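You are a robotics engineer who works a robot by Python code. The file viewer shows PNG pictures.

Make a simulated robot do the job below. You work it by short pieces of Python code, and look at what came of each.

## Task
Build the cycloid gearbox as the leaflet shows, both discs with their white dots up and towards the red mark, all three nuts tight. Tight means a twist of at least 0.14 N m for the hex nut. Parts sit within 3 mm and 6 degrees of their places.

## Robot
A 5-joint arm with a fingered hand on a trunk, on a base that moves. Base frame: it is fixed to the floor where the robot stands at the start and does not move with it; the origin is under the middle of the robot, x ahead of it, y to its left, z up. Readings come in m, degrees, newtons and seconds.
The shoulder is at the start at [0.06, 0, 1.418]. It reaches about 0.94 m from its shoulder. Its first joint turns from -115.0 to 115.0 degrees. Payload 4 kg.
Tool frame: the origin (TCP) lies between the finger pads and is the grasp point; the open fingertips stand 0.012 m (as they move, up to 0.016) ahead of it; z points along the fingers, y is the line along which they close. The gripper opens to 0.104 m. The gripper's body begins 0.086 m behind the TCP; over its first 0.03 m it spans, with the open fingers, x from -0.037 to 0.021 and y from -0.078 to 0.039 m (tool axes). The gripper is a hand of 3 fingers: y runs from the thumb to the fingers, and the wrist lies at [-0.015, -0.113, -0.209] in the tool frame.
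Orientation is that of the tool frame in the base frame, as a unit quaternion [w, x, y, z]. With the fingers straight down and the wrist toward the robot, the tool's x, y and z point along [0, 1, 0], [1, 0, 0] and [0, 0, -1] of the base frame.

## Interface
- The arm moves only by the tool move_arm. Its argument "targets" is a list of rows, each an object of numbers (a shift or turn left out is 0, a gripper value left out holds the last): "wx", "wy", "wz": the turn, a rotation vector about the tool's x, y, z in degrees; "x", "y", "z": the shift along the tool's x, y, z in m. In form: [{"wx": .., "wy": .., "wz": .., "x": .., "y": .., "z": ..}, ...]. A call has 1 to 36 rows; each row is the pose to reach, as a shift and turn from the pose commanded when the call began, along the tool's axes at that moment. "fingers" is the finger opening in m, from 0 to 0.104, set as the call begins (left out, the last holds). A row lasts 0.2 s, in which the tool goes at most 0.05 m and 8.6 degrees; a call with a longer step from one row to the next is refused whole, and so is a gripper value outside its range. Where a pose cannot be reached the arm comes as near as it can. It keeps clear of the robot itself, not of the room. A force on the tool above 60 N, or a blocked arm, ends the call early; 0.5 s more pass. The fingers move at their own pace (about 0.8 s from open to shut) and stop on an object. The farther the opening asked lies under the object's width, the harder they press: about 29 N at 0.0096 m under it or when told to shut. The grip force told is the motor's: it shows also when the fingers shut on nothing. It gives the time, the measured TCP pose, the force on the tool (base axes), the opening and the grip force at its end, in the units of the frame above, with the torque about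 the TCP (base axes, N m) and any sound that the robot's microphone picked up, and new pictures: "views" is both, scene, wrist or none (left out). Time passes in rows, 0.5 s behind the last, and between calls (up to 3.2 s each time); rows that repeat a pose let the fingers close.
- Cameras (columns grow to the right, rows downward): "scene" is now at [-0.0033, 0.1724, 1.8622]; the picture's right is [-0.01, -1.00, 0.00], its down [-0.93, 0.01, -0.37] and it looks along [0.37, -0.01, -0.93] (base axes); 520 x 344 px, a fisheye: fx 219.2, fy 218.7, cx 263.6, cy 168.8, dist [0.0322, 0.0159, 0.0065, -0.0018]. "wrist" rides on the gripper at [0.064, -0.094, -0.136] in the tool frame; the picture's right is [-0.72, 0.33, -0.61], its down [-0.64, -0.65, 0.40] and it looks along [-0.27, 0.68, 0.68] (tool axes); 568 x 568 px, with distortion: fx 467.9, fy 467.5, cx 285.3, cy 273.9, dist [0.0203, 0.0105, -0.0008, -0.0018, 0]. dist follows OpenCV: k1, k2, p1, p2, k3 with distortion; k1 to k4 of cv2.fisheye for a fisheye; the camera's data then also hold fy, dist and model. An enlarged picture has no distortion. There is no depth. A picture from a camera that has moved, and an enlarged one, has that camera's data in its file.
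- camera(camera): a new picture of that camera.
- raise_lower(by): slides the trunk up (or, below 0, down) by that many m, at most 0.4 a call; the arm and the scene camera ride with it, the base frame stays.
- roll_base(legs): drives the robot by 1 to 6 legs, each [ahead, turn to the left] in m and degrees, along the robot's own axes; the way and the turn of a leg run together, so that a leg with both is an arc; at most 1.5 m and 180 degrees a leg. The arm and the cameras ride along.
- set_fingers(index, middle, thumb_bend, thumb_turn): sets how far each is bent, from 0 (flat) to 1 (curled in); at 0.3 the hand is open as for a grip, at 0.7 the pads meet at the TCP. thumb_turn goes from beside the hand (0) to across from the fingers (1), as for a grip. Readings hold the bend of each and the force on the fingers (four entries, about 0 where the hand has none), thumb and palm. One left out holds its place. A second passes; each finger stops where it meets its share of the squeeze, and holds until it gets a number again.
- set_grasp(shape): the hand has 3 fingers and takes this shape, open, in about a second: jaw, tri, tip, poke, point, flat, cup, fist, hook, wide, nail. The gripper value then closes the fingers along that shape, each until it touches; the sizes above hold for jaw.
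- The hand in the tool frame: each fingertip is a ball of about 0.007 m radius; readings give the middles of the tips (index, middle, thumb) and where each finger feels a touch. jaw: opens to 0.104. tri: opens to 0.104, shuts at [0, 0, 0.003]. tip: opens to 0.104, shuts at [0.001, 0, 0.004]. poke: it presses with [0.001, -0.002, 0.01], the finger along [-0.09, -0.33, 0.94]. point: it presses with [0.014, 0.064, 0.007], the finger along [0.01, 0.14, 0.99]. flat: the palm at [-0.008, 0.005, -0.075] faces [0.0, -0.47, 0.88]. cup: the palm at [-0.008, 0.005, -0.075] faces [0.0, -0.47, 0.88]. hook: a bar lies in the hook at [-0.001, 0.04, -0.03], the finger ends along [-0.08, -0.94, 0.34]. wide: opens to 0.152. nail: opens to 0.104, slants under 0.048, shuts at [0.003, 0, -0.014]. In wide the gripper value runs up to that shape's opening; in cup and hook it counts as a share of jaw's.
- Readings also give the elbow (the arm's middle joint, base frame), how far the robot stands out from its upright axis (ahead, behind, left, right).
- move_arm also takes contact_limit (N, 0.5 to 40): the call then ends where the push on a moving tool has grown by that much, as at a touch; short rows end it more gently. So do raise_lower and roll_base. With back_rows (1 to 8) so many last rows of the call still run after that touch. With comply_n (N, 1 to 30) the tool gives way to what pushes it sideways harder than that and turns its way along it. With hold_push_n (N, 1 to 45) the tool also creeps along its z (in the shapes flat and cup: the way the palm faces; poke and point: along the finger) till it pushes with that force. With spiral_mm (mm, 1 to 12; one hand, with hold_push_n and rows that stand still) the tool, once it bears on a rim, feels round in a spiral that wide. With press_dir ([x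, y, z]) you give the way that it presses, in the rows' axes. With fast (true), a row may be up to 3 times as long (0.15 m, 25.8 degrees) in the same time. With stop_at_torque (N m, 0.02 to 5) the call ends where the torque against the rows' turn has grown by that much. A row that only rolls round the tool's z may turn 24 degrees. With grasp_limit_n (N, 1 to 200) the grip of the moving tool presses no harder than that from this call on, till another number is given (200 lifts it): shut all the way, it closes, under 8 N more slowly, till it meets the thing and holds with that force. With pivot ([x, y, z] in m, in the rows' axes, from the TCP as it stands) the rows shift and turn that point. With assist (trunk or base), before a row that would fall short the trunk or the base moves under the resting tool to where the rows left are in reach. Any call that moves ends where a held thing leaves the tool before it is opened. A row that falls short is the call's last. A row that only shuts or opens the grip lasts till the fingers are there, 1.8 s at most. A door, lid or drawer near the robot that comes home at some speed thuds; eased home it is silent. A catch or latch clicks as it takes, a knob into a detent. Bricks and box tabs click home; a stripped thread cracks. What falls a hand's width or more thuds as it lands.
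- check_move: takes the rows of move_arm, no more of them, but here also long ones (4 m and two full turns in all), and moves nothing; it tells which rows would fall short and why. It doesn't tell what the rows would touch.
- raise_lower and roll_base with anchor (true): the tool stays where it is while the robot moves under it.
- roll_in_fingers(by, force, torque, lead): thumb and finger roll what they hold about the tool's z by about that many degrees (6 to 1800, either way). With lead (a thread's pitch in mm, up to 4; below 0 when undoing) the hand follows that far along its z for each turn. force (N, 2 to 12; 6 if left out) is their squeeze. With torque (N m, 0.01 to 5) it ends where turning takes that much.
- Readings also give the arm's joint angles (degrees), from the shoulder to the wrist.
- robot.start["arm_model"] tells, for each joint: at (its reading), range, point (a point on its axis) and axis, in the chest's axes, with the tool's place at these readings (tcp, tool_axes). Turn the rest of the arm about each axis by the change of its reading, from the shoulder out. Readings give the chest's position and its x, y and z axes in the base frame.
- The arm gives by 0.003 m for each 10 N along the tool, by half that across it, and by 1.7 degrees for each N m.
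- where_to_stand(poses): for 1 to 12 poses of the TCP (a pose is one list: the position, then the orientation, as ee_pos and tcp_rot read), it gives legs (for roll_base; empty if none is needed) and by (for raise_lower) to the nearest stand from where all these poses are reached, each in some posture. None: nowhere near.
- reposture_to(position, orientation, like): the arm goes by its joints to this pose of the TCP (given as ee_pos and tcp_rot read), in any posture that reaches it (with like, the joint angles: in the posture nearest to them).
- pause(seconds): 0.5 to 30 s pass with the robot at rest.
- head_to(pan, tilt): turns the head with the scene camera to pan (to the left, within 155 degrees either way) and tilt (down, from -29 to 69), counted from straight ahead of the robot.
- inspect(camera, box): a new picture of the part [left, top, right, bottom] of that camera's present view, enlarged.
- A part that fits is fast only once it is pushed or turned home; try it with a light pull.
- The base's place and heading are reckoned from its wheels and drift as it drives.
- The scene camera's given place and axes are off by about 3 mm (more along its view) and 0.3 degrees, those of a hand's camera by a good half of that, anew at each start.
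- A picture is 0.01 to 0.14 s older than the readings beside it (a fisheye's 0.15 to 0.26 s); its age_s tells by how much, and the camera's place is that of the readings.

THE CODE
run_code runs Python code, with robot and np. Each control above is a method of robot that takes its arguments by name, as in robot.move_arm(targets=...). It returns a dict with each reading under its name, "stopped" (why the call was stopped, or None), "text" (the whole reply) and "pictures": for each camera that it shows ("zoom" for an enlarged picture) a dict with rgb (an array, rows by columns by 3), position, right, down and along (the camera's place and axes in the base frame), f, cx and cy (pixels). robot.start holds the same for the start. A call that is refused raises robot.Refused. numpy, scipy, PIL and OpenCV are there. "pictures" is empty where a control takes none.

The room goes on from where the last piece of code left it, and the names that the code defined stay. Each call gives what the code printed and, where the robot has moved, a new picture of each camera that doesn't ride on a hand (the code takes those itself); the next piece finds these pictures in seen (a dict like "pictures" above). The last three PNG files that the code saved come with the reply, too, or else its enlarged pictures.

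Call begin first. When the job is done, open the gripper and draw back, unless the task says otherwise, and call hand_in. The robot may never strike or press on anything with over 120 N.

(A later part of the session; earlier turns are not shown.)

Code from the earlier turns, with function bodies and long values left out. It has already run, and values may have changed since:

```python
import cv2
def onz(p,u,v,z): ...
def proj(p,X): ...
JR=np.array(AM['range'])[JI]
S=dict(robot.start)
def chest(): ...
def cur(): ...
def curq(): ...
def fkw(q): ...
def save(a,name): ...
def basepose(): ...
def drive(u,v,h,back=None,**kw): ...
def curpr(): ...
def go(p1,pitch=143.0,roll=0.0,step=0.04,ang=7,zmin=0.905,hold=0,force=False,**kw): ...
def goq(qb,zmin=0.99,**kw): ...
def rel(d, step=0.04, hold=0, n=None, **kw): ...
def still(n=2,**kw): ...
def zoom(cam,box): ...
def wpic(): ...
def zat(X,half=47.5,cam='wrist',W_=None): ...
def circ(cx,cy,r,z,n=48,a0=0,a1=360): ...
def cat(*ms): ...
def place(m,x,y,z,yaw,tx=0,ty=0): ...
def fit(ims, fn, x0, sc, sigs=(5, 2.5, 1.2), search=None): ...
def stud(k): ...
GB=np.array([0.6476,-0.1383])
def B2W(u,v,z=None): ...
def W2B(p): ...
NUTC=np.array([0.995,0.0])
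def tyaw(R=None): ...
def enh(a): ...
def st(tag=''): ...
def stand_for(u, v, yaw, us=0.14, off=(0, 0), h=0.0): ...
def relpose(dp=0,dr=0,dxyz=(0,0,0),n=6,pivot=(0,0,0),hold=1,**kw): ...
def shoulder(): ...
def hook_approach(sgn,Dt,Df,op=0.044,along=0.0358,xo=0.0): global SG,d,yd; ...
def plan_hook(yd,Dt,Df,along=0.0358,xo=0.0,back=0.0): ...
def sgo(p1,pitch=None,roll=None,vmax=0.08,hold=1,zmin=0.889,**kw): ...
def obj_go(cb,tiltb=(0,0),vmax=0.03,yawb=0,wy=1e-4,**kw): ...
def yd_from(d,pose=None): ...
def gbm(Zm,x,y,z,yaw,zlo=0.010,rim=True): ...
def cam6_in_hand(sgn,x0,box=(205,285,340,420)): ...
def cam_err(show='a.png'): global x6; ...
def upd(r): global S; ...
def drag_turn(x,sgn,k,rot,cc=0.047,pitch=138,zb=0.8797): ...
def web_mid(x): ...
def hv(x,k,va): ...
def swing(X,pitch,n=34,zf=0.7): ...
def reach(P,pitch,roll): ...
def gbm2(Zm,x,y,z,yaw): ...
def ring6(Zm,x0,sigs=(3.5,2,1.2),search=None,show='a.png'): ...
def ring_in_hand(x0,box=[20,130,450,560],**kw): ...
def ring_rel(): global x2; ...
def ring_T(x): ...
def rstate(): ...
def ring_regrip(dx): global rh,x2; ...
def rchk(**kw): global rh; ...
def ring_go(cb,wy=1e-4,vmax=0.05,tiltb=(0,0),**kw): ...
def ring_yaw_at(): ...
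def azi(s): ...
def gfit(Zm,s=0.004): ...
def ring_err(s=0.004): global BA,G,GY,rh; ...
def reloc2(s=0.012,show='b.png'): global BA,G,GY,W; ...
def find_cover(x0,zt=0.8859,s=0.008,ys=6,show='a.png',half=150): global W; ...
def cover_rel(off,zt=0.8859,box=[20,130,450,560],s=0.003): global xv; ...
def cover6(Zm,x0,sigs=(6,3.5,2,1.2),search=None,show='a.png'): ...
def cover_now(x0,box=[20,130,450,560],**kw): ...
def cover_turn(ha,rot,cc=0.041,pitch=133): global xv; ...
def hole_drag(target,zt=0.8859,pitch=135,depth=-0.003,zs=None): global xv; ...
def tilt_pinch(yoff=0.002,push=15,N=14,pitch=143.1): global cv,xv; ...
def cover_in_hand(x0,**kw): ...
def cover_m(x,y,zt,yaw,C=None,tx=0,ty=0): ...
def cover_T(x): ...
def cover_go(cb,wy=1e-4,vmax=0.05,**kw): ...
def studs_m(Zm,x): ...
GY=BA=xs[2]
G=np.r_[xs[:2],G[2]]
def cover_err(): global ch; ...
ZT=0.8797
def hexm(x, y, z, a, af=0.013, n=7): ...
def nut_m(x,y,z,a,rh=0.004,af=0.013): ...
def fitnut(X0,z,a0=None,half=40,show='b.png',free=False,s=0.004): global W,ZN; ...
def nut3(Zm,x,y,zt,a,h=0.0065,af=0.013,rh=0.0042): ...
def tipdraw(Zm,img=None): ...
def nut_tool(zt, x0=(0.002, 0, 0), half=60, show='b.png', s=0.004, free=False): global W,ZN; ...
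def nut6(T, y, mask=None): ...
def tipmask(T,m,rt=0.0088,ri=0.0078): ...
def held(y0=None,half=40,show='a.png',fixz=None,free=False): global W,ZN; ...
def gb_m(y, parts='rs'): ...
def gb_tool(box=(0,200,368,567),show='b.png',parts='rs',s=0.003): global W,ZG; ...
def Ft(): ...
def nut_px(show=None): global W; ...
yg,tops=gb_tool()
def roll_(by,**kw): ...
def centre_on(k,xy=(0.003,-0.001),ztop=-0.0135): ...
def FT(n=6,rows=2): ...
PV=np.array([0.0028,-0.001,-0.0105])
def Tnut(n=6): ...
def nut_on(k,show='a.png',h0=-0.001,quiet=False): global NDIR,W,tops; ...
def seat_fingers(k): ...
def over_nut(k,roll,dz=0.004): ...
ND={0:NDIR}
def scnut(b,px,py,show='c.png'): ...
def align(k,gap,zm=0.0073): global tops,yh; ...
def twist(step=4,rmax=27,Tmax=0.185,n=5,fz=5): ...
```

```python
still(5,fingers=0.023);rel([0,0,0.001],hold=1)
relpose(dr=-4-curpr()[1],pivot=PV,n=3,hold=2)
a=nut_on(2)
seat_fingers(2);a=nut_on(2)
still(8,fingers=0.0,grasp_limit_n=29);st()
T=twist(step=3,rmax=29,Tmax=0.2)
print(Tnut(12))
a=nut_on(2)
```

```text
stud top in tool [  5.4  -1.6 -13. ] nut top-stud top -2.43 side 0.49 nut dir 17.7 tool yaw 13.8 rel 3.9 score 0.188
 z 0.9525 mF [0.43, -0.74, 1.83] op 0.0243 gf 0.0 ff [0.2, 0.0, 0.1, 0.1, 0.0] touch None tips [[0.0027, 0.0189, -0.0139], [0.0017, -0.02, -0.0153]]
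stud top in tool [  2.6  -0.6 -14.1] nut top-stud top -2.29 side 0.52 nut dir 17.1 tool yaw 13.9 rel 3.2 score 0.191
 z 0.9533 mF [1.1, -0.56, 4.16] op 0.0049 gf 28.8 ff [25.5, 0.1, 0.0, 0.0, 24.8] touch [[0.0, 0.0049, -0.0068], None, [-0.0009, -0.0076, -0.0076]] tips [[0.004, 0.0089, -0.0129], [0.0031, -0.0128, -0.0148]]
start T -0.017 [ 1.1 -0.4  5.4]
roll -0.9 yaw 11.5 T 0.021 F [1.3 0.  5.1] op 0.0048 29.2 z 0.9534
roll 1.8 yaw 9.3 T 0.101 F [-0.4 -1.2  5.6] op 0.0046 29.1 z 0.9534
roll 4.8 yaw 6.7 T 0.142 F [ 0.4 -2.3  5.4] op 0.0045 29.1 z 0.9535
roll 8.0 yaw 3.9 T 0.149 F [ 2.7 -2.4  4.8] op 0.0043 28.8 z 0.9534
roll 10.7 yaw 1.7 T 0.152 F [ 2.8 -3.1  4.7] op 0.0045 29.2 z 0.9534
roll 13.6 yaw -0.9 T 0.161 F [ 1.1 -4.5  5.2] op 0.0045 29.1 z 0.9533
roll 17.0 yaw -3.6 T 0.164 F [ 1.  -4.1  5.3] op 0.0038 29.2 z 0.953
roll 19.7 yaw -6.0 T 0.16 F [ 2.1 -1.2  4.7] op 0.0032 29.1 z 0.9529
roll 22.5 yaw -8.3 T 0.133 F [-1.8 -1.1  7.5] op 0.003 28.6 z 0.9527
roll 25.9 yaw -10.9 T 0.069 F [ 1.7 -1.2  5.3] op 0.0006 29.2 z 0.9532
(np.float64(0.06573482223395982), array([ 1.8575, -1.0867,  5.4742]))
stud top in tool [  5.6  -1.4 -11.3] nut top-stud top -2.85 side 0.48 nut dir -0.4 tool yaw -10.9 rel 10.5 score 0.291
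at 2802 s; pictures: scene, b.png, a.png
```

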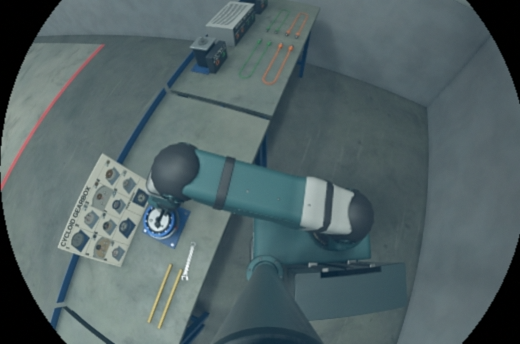

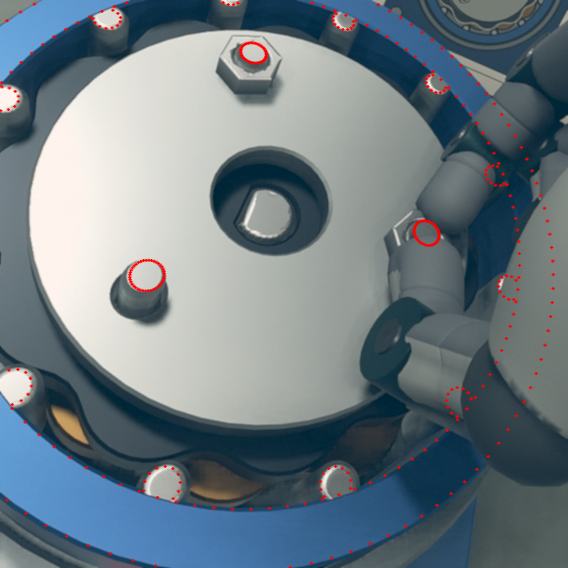

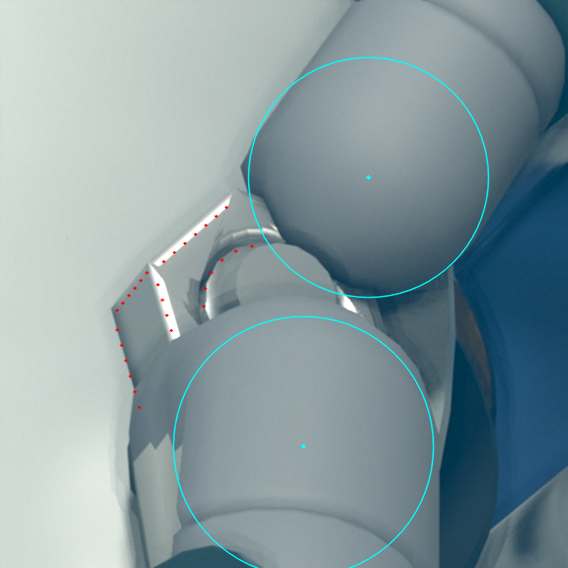

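```python
still(5,fingers=0.026);rel([0,0,0.008],hold=1)
relpose(dr=-curpr()[1],pivot=PV,n=8,hold=2)
a=nut_on(2,show='c.png');ND[2]=NDIR
rel([0,0,0.02],hold=1)
sgo(B2W(0.605,-0.185,1.0),143,0)
W=wpic();Zm=zat(G+[0,0,0.03],150)
xr,sc=ring6(Zm,[G[0],G[1],GY-0.3,G[2],0,0],search=[np.arange(-0.003,0.0031,0.001)]*2,show=None);print('ring',W2B(xr[:2]),xr[2]-GY,xr[3],xr[4:],sc)
xc,sc=fit(Zm,lambda x:place(cat(*[circ(0,0,r_,z_,n_) for r_,z_,n_ in ((0.04735,0,100),(0.048,-0.00065,100),(0.01365,0,48),(0.013,-0.00065,48))]),x[0],x[1],x[2],0,x[3],x[4]),[xr[0],xr[1],xr[3]+0.0295,xr[4],xr[5]],[5e-4,5e-4,5e-4,0.7,0.7],sigs=(4,2,1.2))
print('cover',W2B(xc[:2]),xc[2]-xr[3],xc[3:]-xr[4:],sc)
save(cv2.resize(enh(Zm['rgb']),None,fx=1.8,fy=1.8,interpolation=cv2.INTER_CUBIC),'a.png')
```

```text
stud top in tool [ 5.  -0.8 -6.5] nut top-stud top -2.65 side 0.54 nut dir 0.2 tool yaw 10.3 rel -10.1 score 0.189
ring [ 0.6476 -0.1378] -0.4581561865672761 0.9284591779895037 [0.0483 0.3163] 0.30452546546257714
cover [ 0.6467 -0.1375] 0.029284621760713003 [ 0.0366 -0.4836] 0.5142693463338167
at 2810 s; pictures: scene, b.png, c.png, a.png
```

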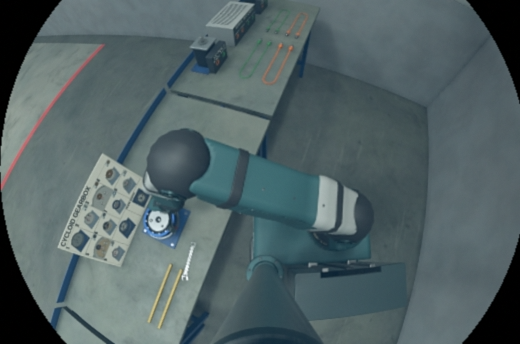

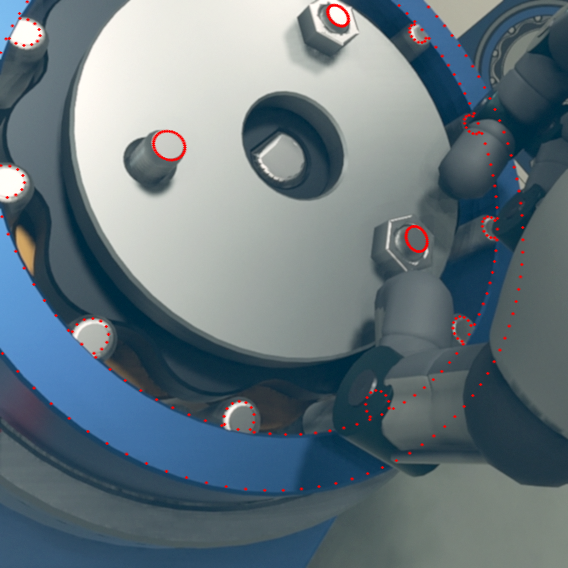

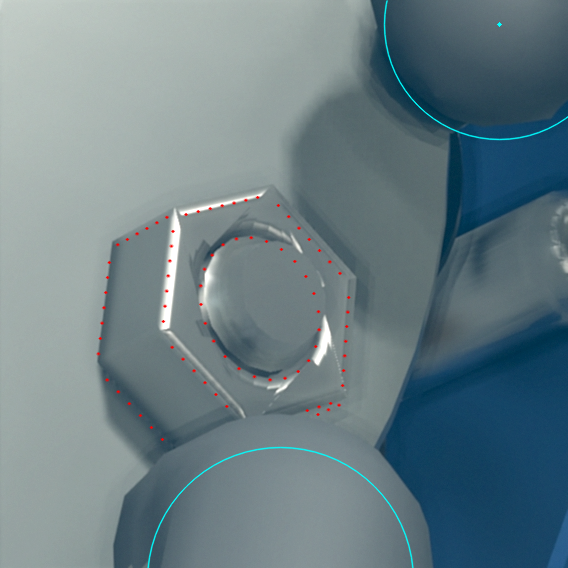

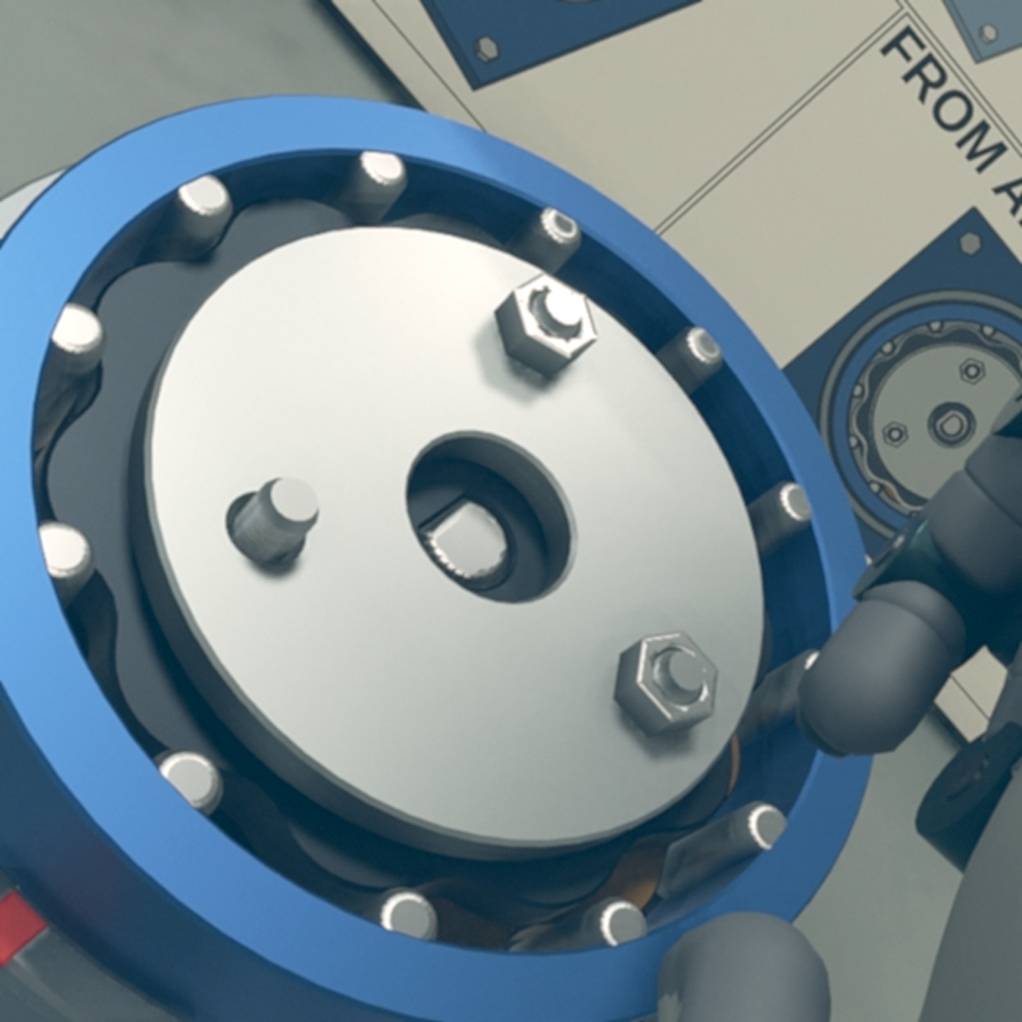

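```python
a=over_nut(0,-14)
rl=(NDIR-(tyaw()-GY)+30)%60-30;print(rl)
seat_fingers(0);a=nut_on(0)
still(8,fingers=0.0,grasp_limit_n=29);st()
T=twist(step=3,rmax=13,Tmax=0.2)
print(Tnut(12))
a=nut_on(0)
```

```text
stud top in tool [ 3.7  1.4 -1.1] nut top-stud top -1.59 side 0.11 nut dir 26.9 tool yaw 26.6 rel 0.3 score 0.148
stud top in tool [  2.9  -2.4 -10.7] nut top-stud top -1.67 side 0.15 nut dir 26.0 tool yaw 26.6 rel -0.6 score 0.123
-0.6251426577686914
 z 0.952 mF [-0.27, -0.09, 1.04] op 0.0275 gf 0.1 ff [0.1, 0.0, 0.1, 0.1, 0.0] touch None tips [[0.0019, 0.0208, -0.014], [0.0022, -0.0211, -0.0147]]
stud top in tool [  1.8  -0.2 -14.4] nut top-stud top -1.18 side -0.01 nut dir 27.8 tool yaw 26.6 rel 1.2 score 0.161
 z 0.9531 mF [-0.32, -1.1, 2.47] op 0.0084 gf 29.5 ff [23.2, 0.1, 0.1, 0.0, 25.0] touch [[-0.0006, 0.0067, -0.0085], None, [-0.0012, -0.0064, -0.0082]] tips [[0.0029, 0.0106, -0.0145], [0.0023, -0.012, -0.0146]]
start T 0.02 [-1.1 -1.4  3.8]
roll -11.7 yaw 24.7 T 0.045 F [-2.1  0.9  3.1] op 0.008 29.1 z 0.9531
roll -8.5 yaw 21.8 T 0.055 F [-1.9 -0.2  4.9] op 0.008 28.8 z 0.953
roll -5.7 yaw 19.5 T 0.118 F [-0.4 -2.5  5.1] op 0.0079 28.8 z 0.9519
roll -2.4 yaw 16.6 T 0.187 F [ 2.6 -3.   4.5] op 0.0081 29.0 z 0.9519
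roll 0.3 yaw 14.4 T 0.177 F [ 2.9 -3.8  4.6] op 0.0078 29.1 z 0.9518
roll 3.6 yaw 11.7 T 0.23 F [ 2.3 -3.3  4.1] op 0.008 28.4 z 0.9526
(np.float64(0.20597441167493705), array([ 3.24  , -4.7017,  4.0842]))
stud top in tool [  3.7   0.4 -12.5] nut top-stud top -1.67 side -0.1 nut dir 21.5 tool yaw 11.7 rel 9.7 score 0.226
at 2855 s; pictures: scene, b.png, a.png
```

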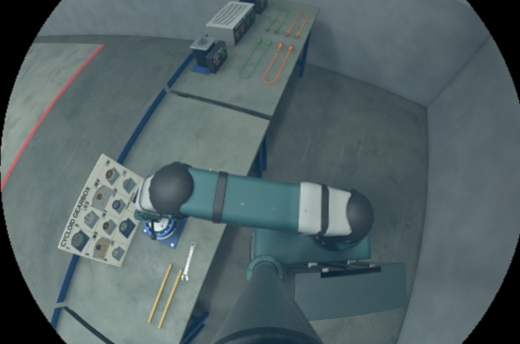

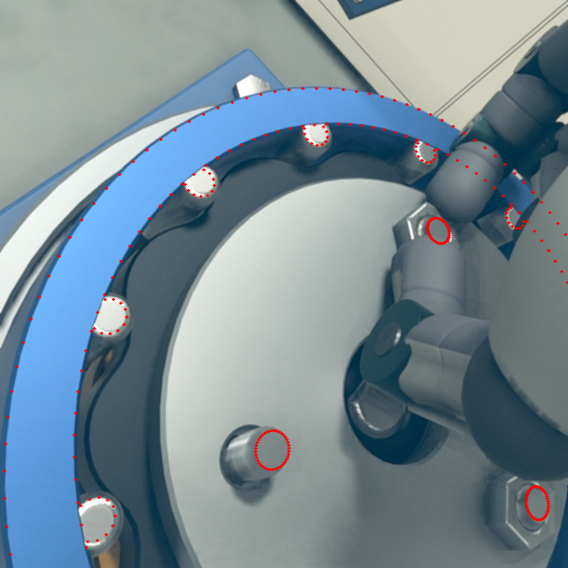

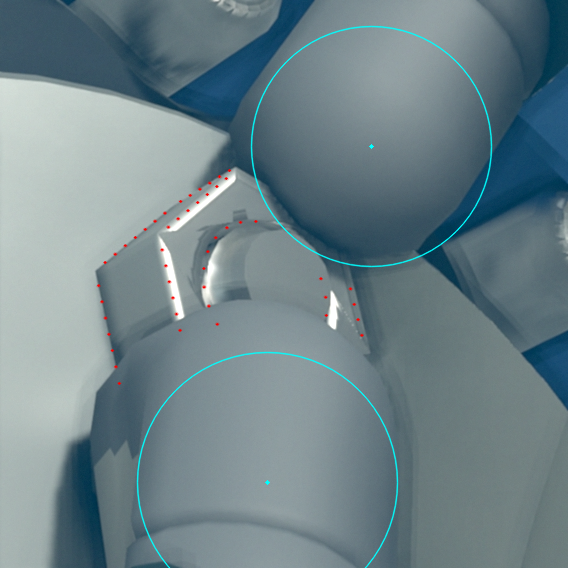

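```python
def release(k):
    still(5,fingers=0.026);rel([0,0,0.008],hold=1)
    if abs(curpr()[1])>1: relpose(dr=-curpr()[1],pivot=PV,n=8,hold=2)
    a=nut_on(k,show='c.png');ND[k]=NDIR
    rel([0,0,0.02],hold=1)
release(0);TORQ={0:0.206}
sgo(B2W(0.55,-0.19,1.05),148,0)
s0=W2B(stud(2));c,r_=stand_for(s0[0],s0[1],-5,us=0.06,h=-85);print(c,r_)
drive(c[0],c[1],-85,back=True)
sgo(B2W(0.585,-0.16,1.04),152)
reloc2(s=0.014);print(basepose(),shoulder(),curq())
a=over_nut(2,-9)
```

```text
stud top in tool [ 4.1  1.2 -6.2] nut top-stud top -1.94 side 0.26 nut dir 22.3 tool yaw 14.3 rel 8.0 score 0.185
[ 0.0548 -0.0762] 0.588532206587582
legs [[0.0, -26.055], [-0.173, 0.0], [0.0, 11.453]]
base [  0.0545  -0.0779 -85.4979] None
reloc [ 1.9519 -2.9213] -0.6182749992858483 0.2210772474896799
[  0.0531  -0.0808 -84.9797] [ 0.0598 -0.1368  1.3601] [-81.1  45.1 111.   -4.4  -0.1]
stud top in tool [ 4.9 -2.2 -2.2] nut top-stud top -1.54 side 0.46 nut dir 0.4 tool yaw 2.7 rel -2.4 score 0.188
stud top in tool [  2.1  -0.2 -10.3] nut top-stud top -2.12 side 0.5 nut dir 0.6 tool yaw 2.8 rel -2.1 score 0.175
at 2874 s; pictures: scene, c.png, b.png, a.png
```

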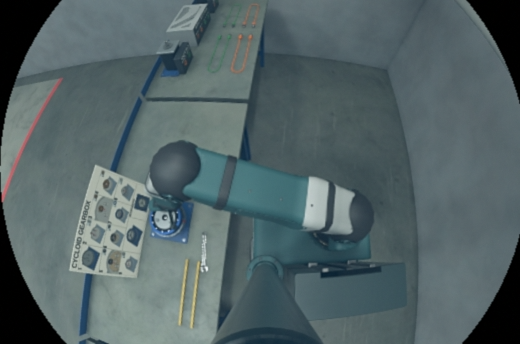

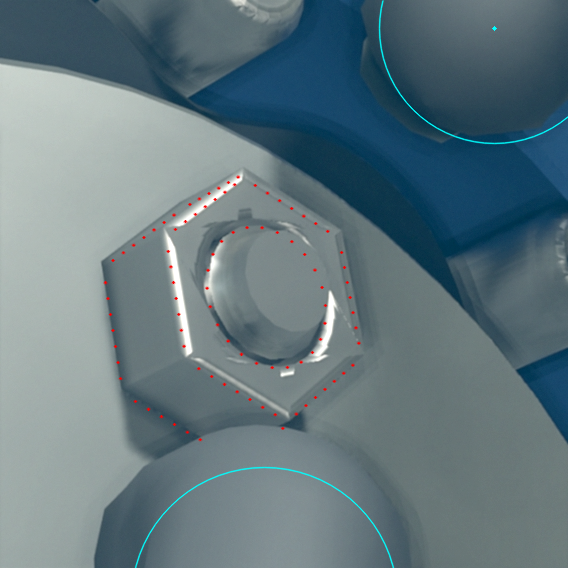

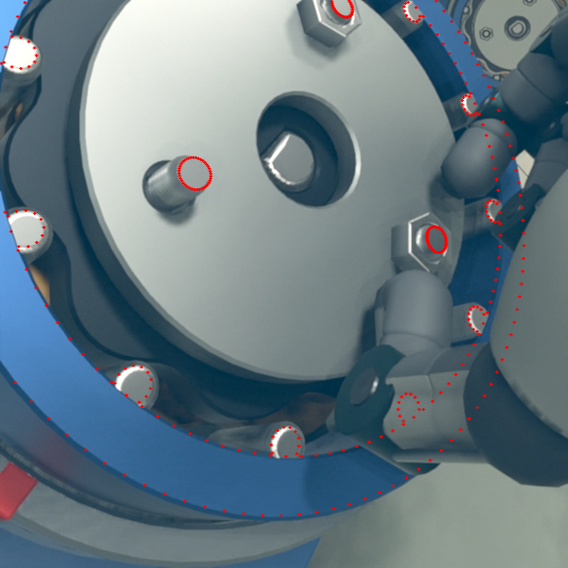

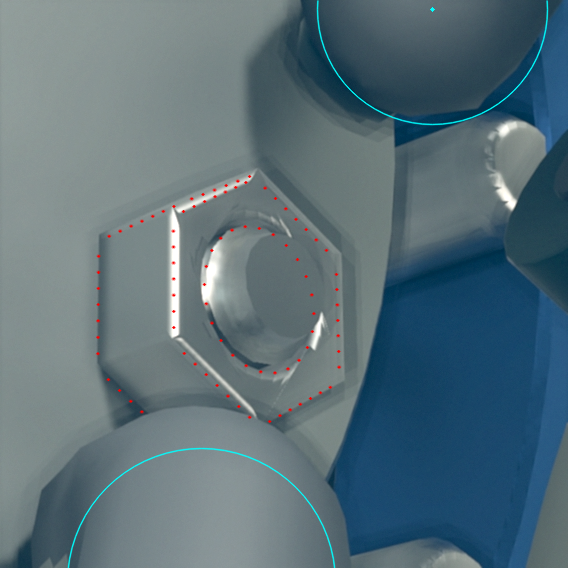

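```python
tops[2]=tops[2]+[0.0009,0,0]
seat_fingers(2);rel([0,0,-0.0008],hold=3);st();a=nut_on(2)
still(8,fingers=0.0,grasp_limit_n=29);st()
T=twist(step=3,rmax=19,Tmax=0.2,fz=7)
print(Tnut(12))
a=nut_on(2)
```

```text
z 0.9522 mF [0.89, -0.56, 2.26] op 0.0266 gf 0.1 ff [0.0, 0.0, 0.1, 0.0, 0.1] touch None tips [[0.0019, 0.0199, -0.014], [0.0019, -0.0214, -0.0148]]
 z 0.9522 mF [0.59, -0.63, 3.0] op 0.0266 gf 0.0 ff [0.1, 0.0, 0.0, 0.1, 0.0] touch None tips [[0.0019, 0.0199, -0.014], [0.0019, -0.0214, -0.0148]]
stud top in tool [  1.7  -1.3 -13.7] nut top-stud top -1.64 side 0.64 nut dir -0.5 tool yaw 2.8 rel -3.3 score 0.173
 z 0.9541 mF [2.03, -0.52, 5.24] op 0.0035 gf 29.2 ff [27.9, 0.1, 0.0, 0.0, 28.1] touch [[0.0004, 0.0038, -0.007], None, [-0.0019, -0.0085, -0.0077]] tips [[0.004, 0.0083, -0.0128], [0.0004, -0.013, -0.0155]]
start T 0.027 [-0.8  3.7  7.8]
roll -6.5 yaw 0.4 T 0.098 F [1.1 0.2 7.7] op 0.0032 28.9 z 0.9541
roll -3.5 yaw -1.8 T 0.161 F [ 0.1 -3.8  8.3] op 0.0032 28.9 z 0.9541
roll 0.0 yaw -4.9 T 0.185 F [ 2.3 -3.9  7.8] op 0.0029 29.1 z 0.9536
(np.float64(0.18283494798449676), array([ 2.3375, -3.8983,  7.7   ]))
stud top in tool [  1.2  -1.3 -12.1] nut top-stud top -2.28 side 0.64 nut dir -1.0 tool yaw -4.9 rel 4.0 score 0.221
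at 2903 s; pictures: scene, b.png, a.png
```

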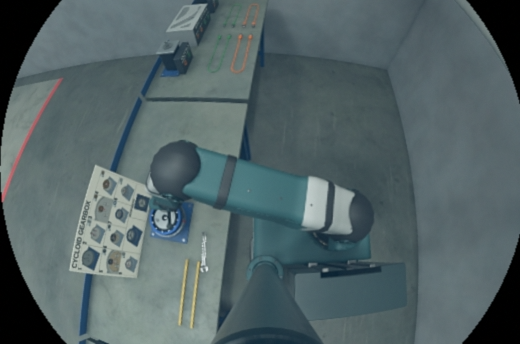

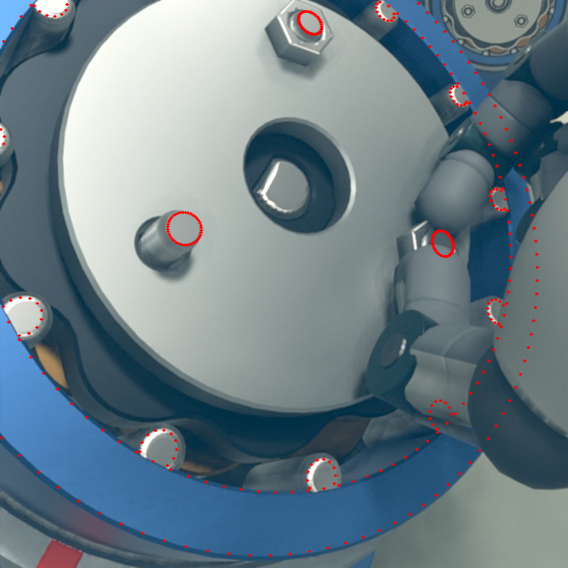

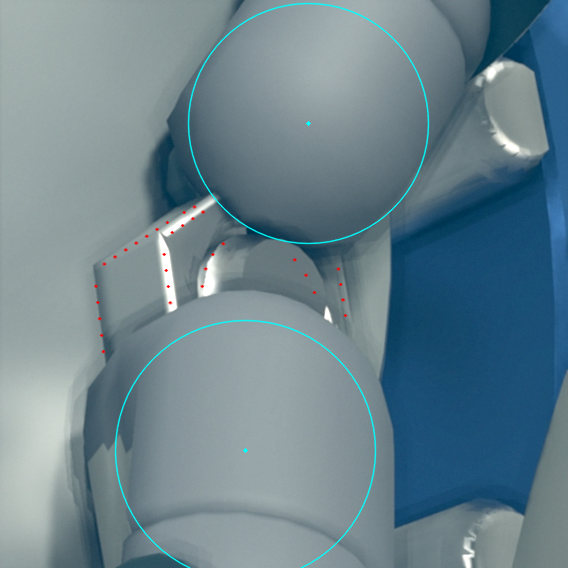

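```python
def wrench(n=12):
    A=FT(n).mean(0);R=cur()[1];F=R.T@A[:3];T=R.T@A[3:]-np.cross(PV,F);print('tool F',F.round(2),'T about nut',T.round(3),' load at x,y mm',np.round([-T[1]/F[2]*1000,T[0]/F[2]*1000],1));return F,T
wrench()
still(5,fingers=0.024);st();wrench()
W=wpic();save(W['rgb'],'a.png')
```

```text
tool F [-4.31  1.15 -7.67] T about nut [ 0.007 -0.041 -0.21 ]  load at x,y mm [-5.3 -0.9]
 z 0.9534 mF [0.66, -1.98, 0.41] op 0.0242 gf 0.0 ff [0.0, 0.0, 0.0, 0.0, 0.0] touch None tips [[0.0018, 0.0191, -0.0139], [0.0019, -0.0203, -0.0154]]
tool F [ 0.04 -0.07  0.05] T about nut [ 0.003 -0.002  0.008]  load at x,y mm [42.3 63.4]
at 2918 s; pictures: scene, a.png
```

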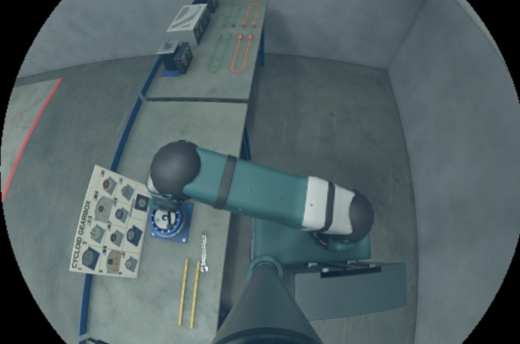

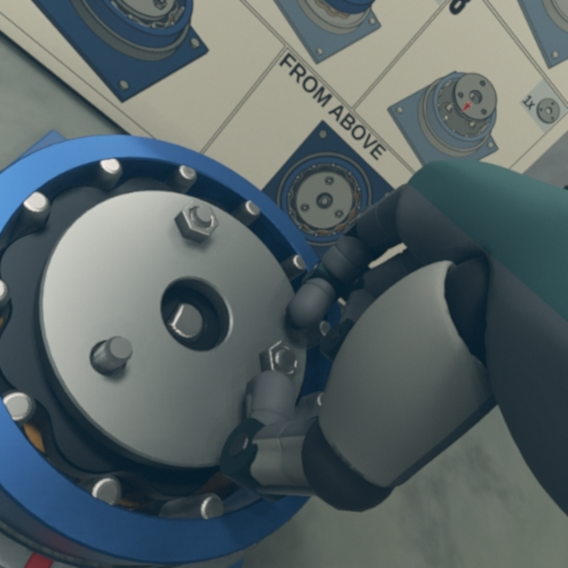

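```python
rel([0,0,0.0012],hold=1)
a=nut_on(2)
R=cur()[1];dw=R@(tops[2]+[0.0005,0,0.004]-PV);rel([dw[0],dw[1],0],hold=2)
still(8,fingers=0.0,grasp_limit_n=29);st()
T,F=Tnut(5);print(T,F)
for i in range(5):
    dxy=np.clip(F[:2]*0.00012,-0.0006,0.0006)
    relpose(dr=3,dxyz=(dxy[0],dxy[1],0),pivot=PV,n=3,hold=2);T,F=Tnut(6);print('roll',curpr()[1],'yaw',round(tyaw()-GY,1),'T',round(T,3),'F',F.round(1),'op',S['opening'],S['grasp_force'],'z',S['ee_pos'][2])
    if T>0.215 or S['opening']<0.002: break
wrench();a=nut_on(2)
```

```text
stud top in tool [  1.8  -1.3 -13.6] nut top-stud top -2.15 side 0.54 nut dir 1.2 tool yaw -4.9 rel 6.1 score 0.192
 z 0.9537 mF [1.12, -0.42, 2.67] op 0.0036 gf 29.0 ff [28.7, 0.0, 0.0, 0.1, 27.0] touch [[-0.0012, 0.0035, -0.0071], None, [-0.001, -0.0093, -0.0071]] tips [[0.003, 0.008, -0.0129], [0.0029, -0.0135, -0.0144]]
0.03273134862155614 [ 0.998 -0.94   4.326]
roll 2.7 yaw -7.4 T 0.15 F [ 1.3 -1.   5. ] op 0.0037 28.9 z 0.9537
roll 5.5 yaw -9.6 T 0.179 F [ 1.5 -2.9  3. ] op 0.003 29.3 z 0.9524
roll 8.9 yaw -12.5 T 0.216 F [ 1.5 -2.7  4.8] op 0.0029 28.9 z 0.9525
tool F [-4.65  1.54 -4.4 ] T about nut [ 0.016 -0.042 -0.216]  load at x,y mm [-9.5 -3.6]
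stud top in tool [  2.9  -1.4 -12.1] nut top-stud top -2.06 side 0.48 nut dir -5.1 tool yaw -12.4 rel 7.3 score 0.27
at 2943 s; pictures: scene, b.png, a.png
```

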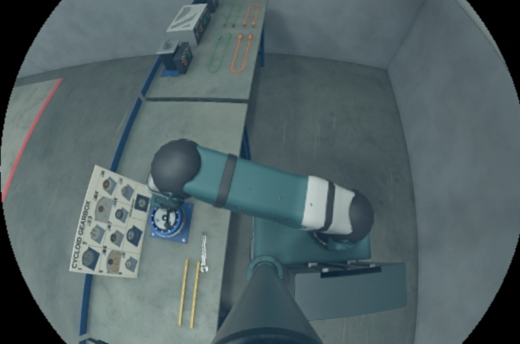

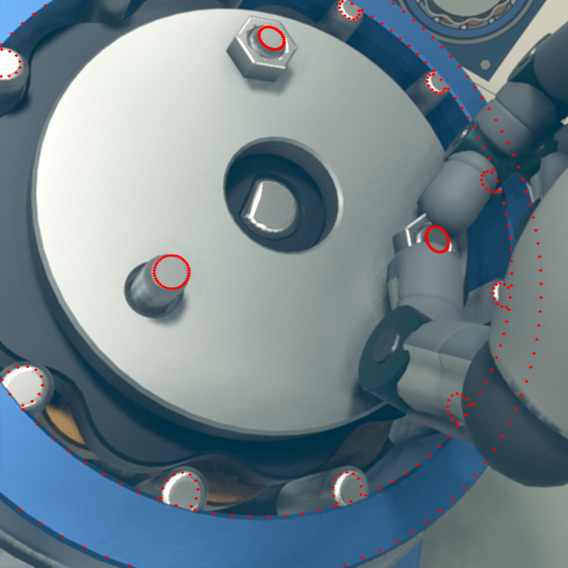

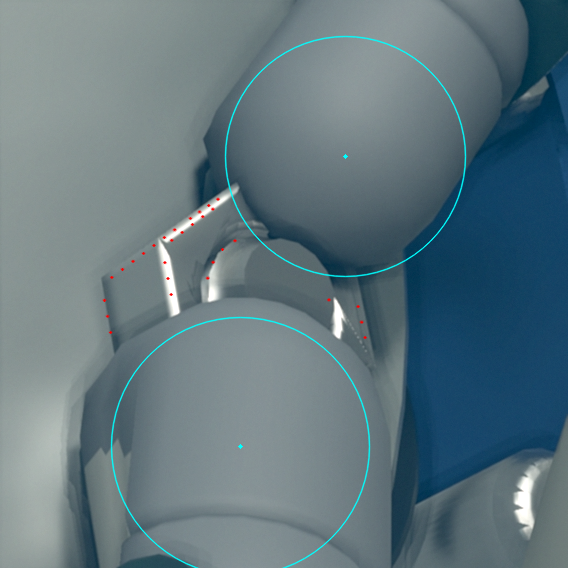

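```python
release(2);TORQ[2]=0.21
sgo(B2W(0.55,-0.19,1.06),148,0)
r=upd(robot.head_to(pan=5,tilt=25));P1=r['pictures']['scene'];save(cv2.resize(P1['rgb'],None,fx=2,fy=2,interpolation=cv2.INTER_CUBIC),'a.png')
b=zoom('scene',[160,110,340,290]);save(cv2.resize(b['rgb'],None,fx=2,fy=2,interpolation=cv2.INTER_CUBIC),'b.png');print(NUTC)
```

```text
stud top in tool [ 3.5 -1.  -5.5] nut top-stud top -2.01 side 0.5 nut dir -5.9 tool yaw -5.3 rel -0.6 score 0.19
[0.995 0.   ]
at 2953 s; pictures: scene, c.png, a.png, b.png
```

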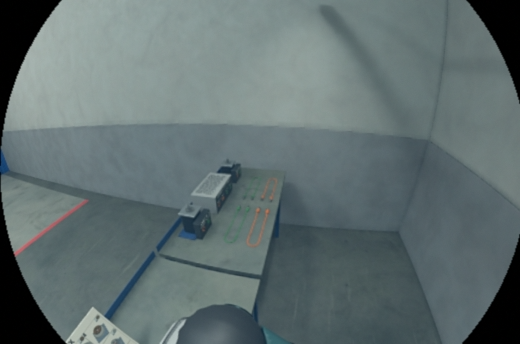

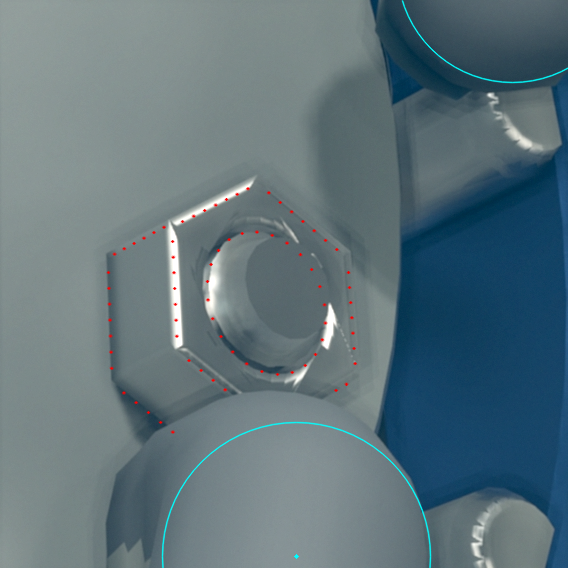

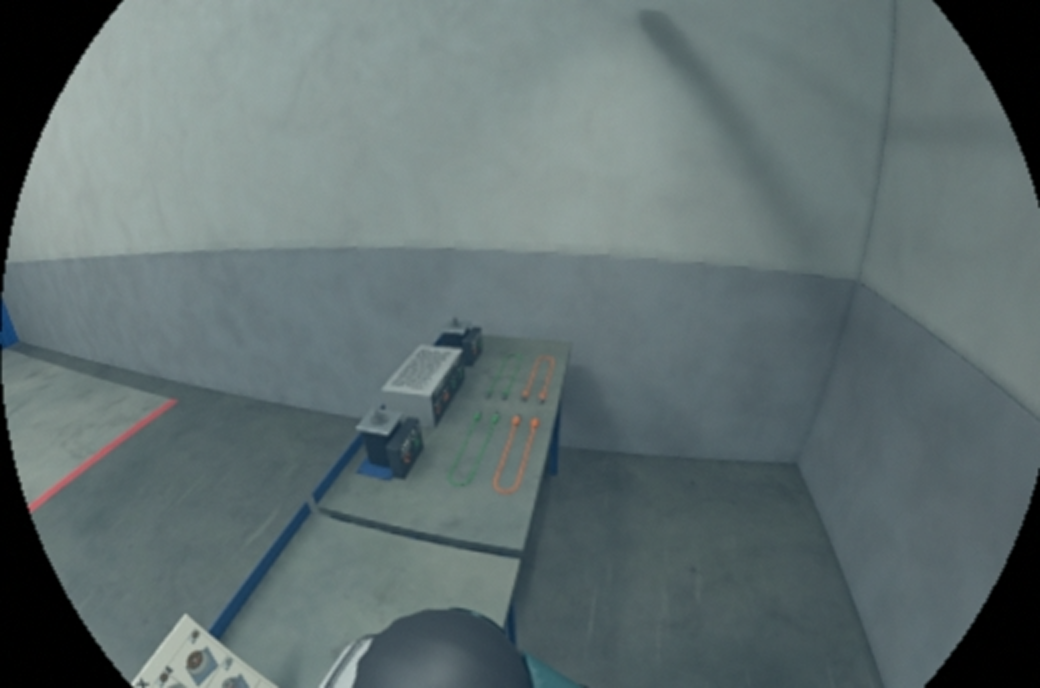

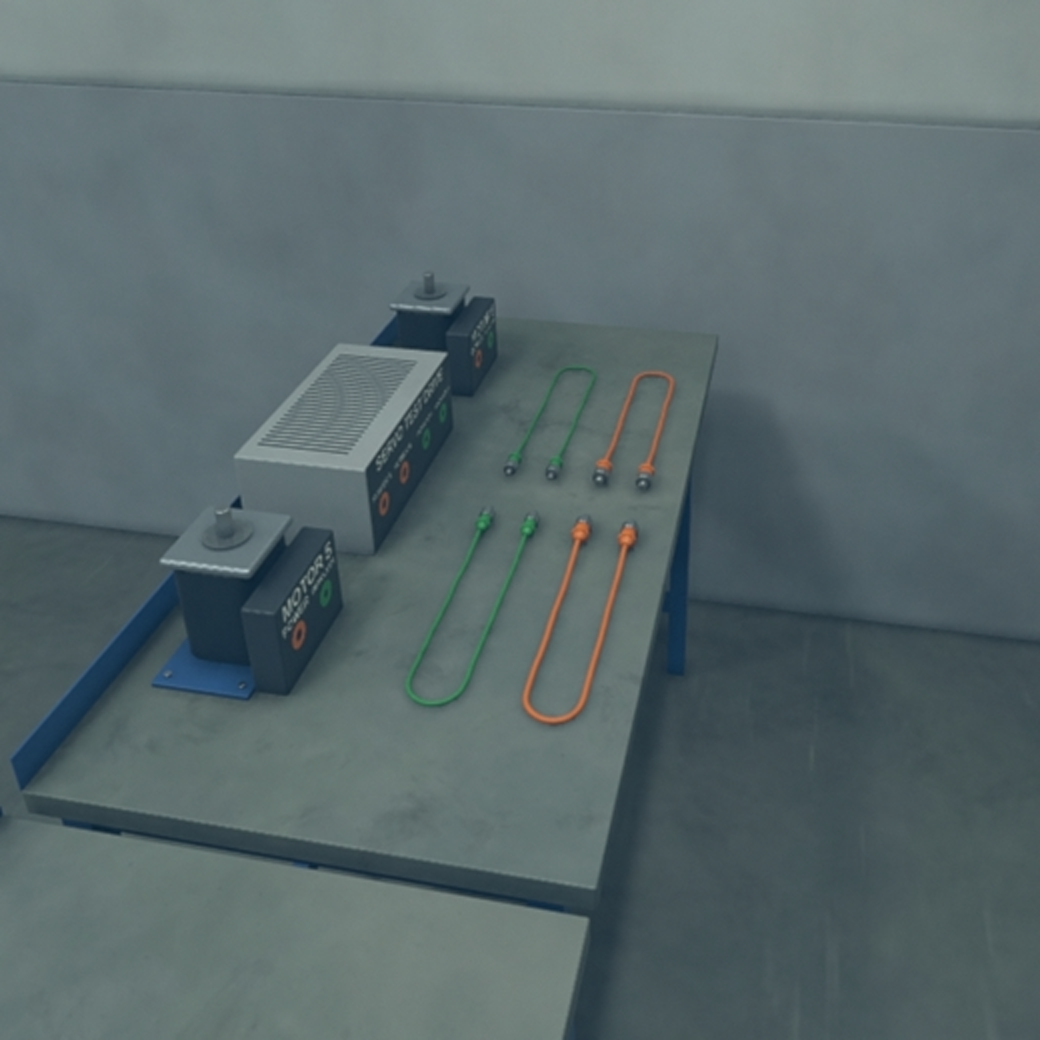

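```python
for nm,(px,py,z) in dict(corner=(717,336,0.88),wall1=(690,600,0),wall2=(1030,640,0),wall3=(10,517,0),leg=(677,674,0)).items(): print(nm,W2B(onz(b,px/2,py/2,z)))
print('room corner',W2B(onz(P1,797/2,463/2,0)),'red',W2B(onz(P1,177/2,402/2,0)),W2B(onz(P1,33/2,508/2,0)))
print(S['text'][S['text'].find('stands'):][:80])
for q in ([0,22,135,-14,0],[0,0,150,-7,0],[0,-10,150,3,0],[0,10,150,0,0]):
    p,R=fkw(np.array(q,float));c,C=chest();print(q,C.T@(p-c))
print(JR)
```

```text
corner [ 0.369  -2.1479  0.88  ]
wall1 [ 0.421  -2.3695  0.    ]
wall2 [-0.4335 -2.3663  0.    ]
wall3 [ 2.4317 -2.3903  0.    ]
leg [ 0.4226 -2.0931  0.    ]
room corner [-1.2267 -2.3569  0.    ] red [ 3.7919 -2.1259  0.    ] [ 3.8715 -0.6064  0.    ]
stands out: [0.286, 0.286, 0.551, 0.326]
chest position: [0.0488, -0.0751, 1.359
[0, 22, 135, -14, 0] [ 0.5083  0.0149 -0.2204]
[0, 0, 150, -7, 0] [ 0.4206  0.0149 -0.1582]
[0, -10, 150, 3, 0] [ 0.408   0.0149 -0.1161]
[0, 10, 150, 0, 0] [ 0.3596  0.0149 -0.226 ]
[[-112.  112.]
 [ -18.  155.]
 [   2.  147.]
 [-115.  115.]
 [-172.  172.]]
at 2953 s; pictures: none, as the robot has not moved
```

```python
qt=np.array([curq()[0],10,140,-7,0.]);pt,_=fkw(qt);print(W2B(pt));go(pt,zmin=0.99)
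goq([0,10,140,-7,0]);print(curq(),S['stands out'])
r=upd(robot.head_to(pan=90,tilt=68));SC=r['pictures']['scene']
def ortho(pics,u0,u1,v0,v1,res=0.0008,z=ZT):
    us=np.arange(u1,u0,-res);vs=np.arange(v1,v0,-res);V,U=np.meshgrid(vs,us)
    c,s=np.cos(np.radians(GY)),np.sin(np.radians(GY));a,b_=U-GB[0],V-GB[1]
    X=np.stack([G[0]+c*a-s*b_,G[1]+s*a+c*b_,np.full_like(a,z)],-1).reshape(-1,3);out=np.zeros(U.shape+(3,),np.uint8)
    for p in pics:
        q=proj(p,X).astype(np.float32).reshape(U.shape+(2,));h,w=p['rgb'].shape[:2]
        m=(q[...,0]>1)&(q[...,0]<w-2)&(q[...,1]>1)&(q[...,1]<h-2);im=cv2.remap(p['rgb'],q[...,0],q[...,1],cv2.INTER_LINEAR);out[m]=im[m]
    return out
ps=[]
for v in np.arange(-0.7,0.5,0.22):
    for u in (0.5,0.72,0.93):
        x_,y_=proj(SC,B2W(u,v,ZT))[0];ps.append(zoom('scene',[x_-38,y_-38,x_+38,y_+38]))
o=ortho(ps,0.36,1.08,-0.83,0.53);save(o[:,:900],'a.png');save(o[:,800:],'b.png')
```

```text
[ 0.477  -0.1798  1.19  ]
[  0.1   9.5 139.9  -6.7   0. ] [0.543, 0.286, 0.326, 0.326]
at 2960 s; pictures: scene, a.png, b.png
```

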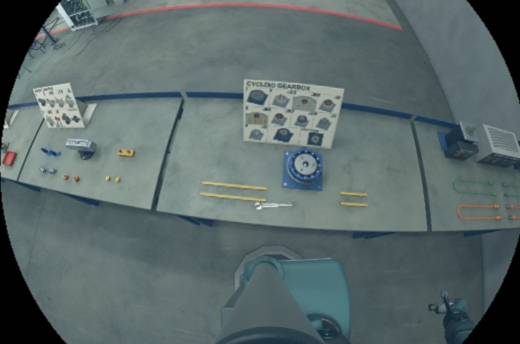

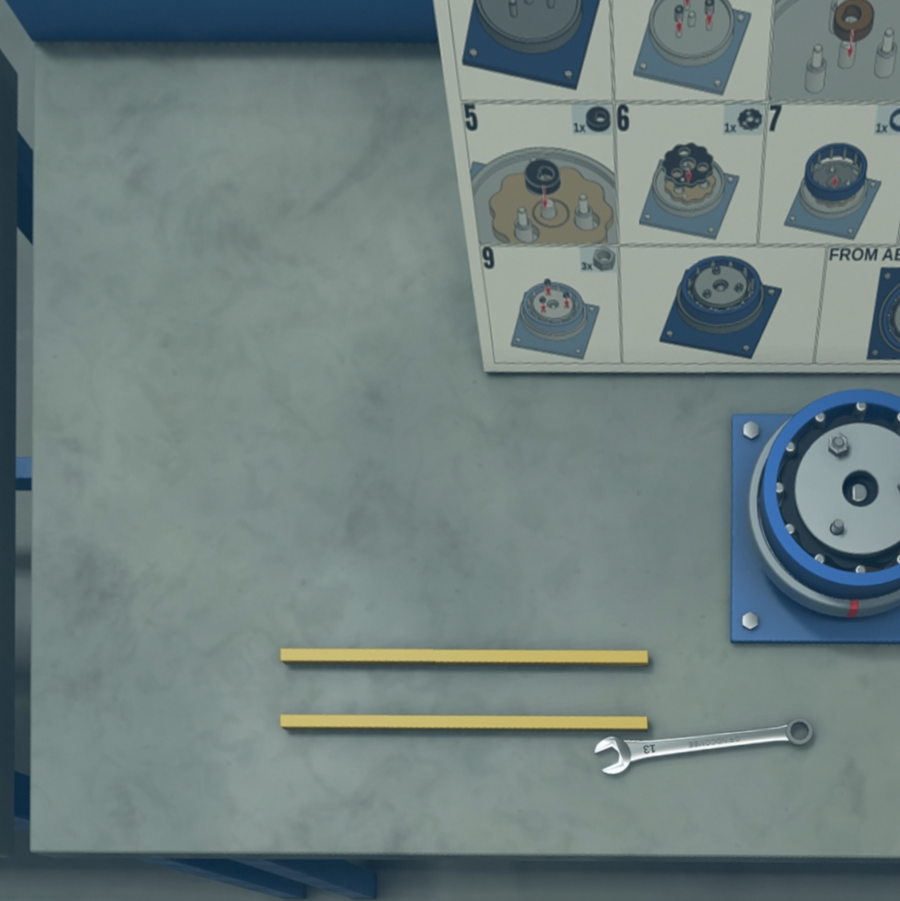

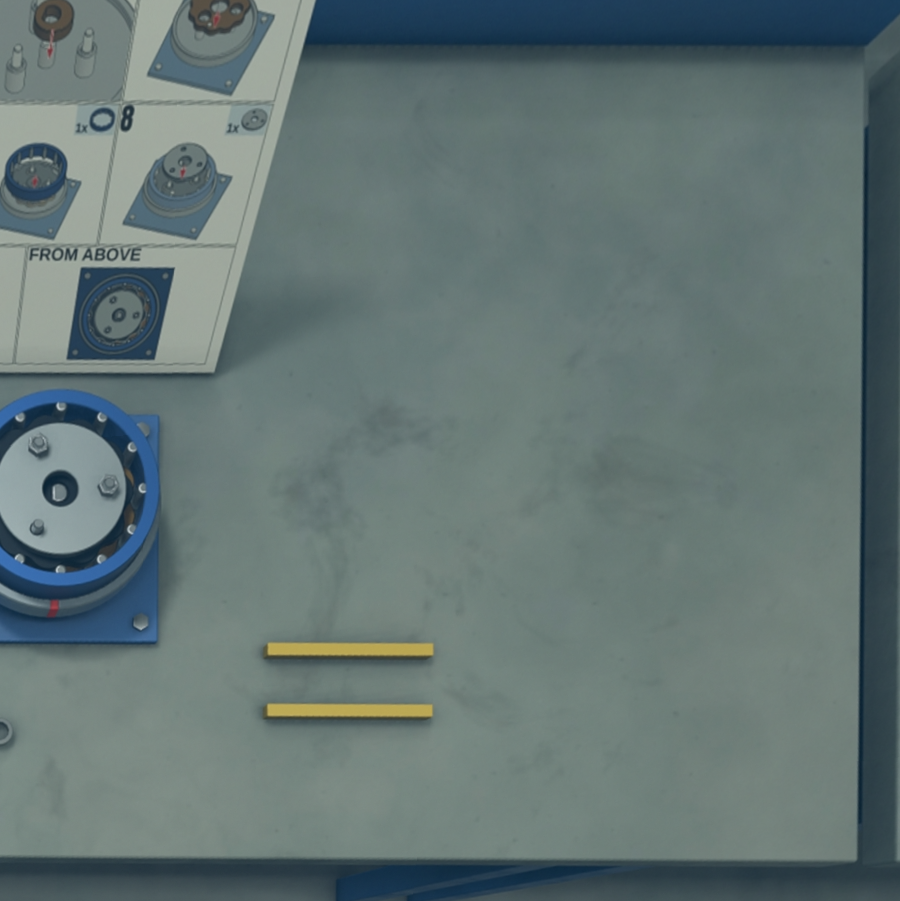

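```python
upd(robot.head_to(pan=0,tilt=40))
def look(pan=0,tilt=40,name='a.png'):
    p=upd(robot.head_to(pan=pan,tilt=tilt))['pictures']['scene'];save(cv2.resize(p['rgb'],None,fx=2,fy=2,interpolation=cv2.INTER_CUBIC),name);return p
drive(-0.38,0.1,90,back=False)
r=upd(robot.roll_base(legs=[[1.5,0]]));print(basepose(),r['stopped'])
r=upd(robot.roll_base(legs=[[1.2,0]]));print(basepose(),r['stopped'])
P1=look(-25,40)
```

```text
legs [[0.0, -117.683], [0.469, 0.0], [0.0, -67.338]]
base [-0.3817  0.1069 88.0203] None
[-0.3101  1.622  86.4203] None
[-0.2442  2.8252 86.5203] None
at 2988 s; pictures: scene, a.png
```

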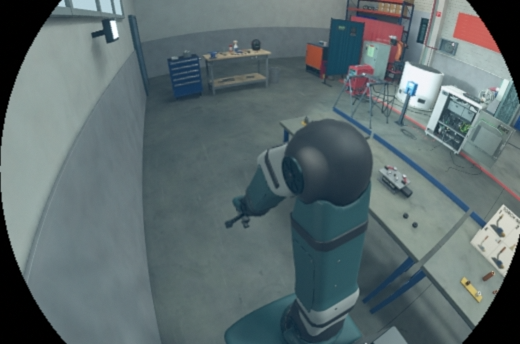

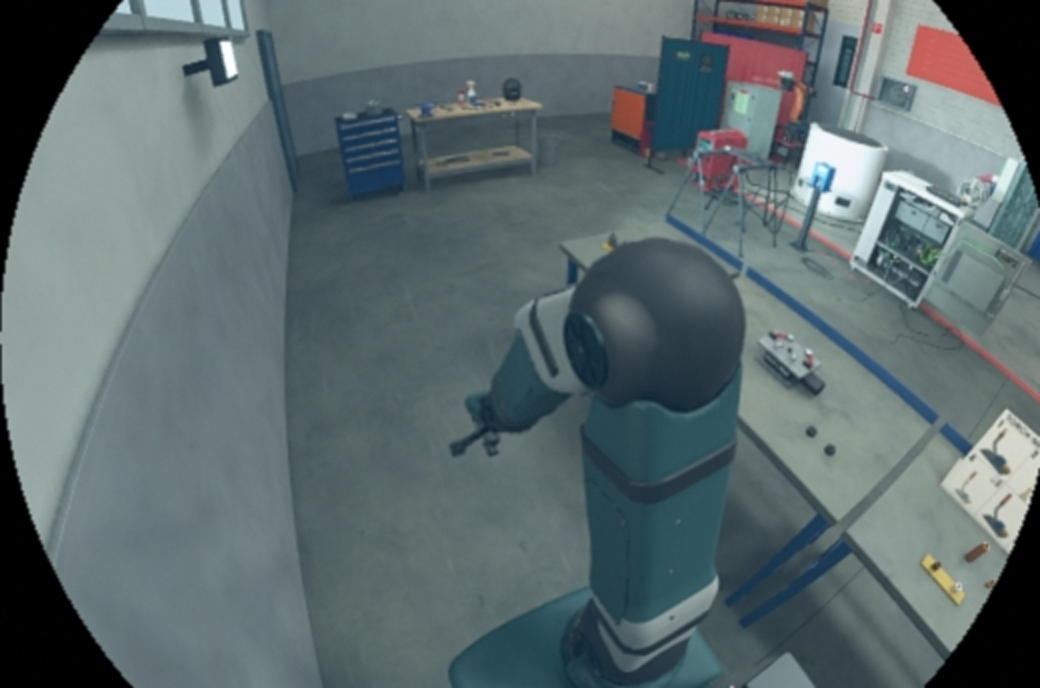

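```python
for nm,(px,py,z) in dict(frontcorner=(560,246,0.88),backcorner=(668,217,0.93),frontedge=(838,534,0.88),backlip=(940,425,0.93),cab=(403,192,0),tbl=(428,190,0),tbl2=(535,178,0),bin=(548,168,0),stand=(740,258,0),stand2=(700,232,0),stand3=(775,247,0),post=(803,250,0),cable=(805,262,0),cab2=(853,263,0),cab3=(915,306,0),cable2=(905,330,0),wall=(290,400,0),wall2=(310,640,0)).items(): print(nm,W2B(onz(P1,px/2,py/2,z)).round(2))
```

```text
frontcorner [0.61 4.37 0.88]
backcorner [1.25 4.32 0.93]
frontedge [0.49 2.79 0.88]
backlip [1.13 2.75 0.93]
cab [0.65 7.89 0.  ]
tbl [0.93 7.77 0.  ]
tbl2 [2.23 7.47 0.  ]
bin [2.58 7.75 0.  ]
stand [2.96 4.86 0.  ]
stand2 [2.99 5.42 0.  ]
stand3 [3.56 4.85 0.  ]
post [3.85 4.67 0.  ]
cable [ 3.62  4.51 -0.  ]
cab2 [ 4.25  4.23 -0.  ]
cab3 [4.17 3.43 0.  ]
cable2 [3.57 3.33 0.  ]
wall [-0.89  4.95  0.  ]
wall2 [-1.02  3.52  0.  ]
at 2988 s; pictures: none, as the robot has not moved
```

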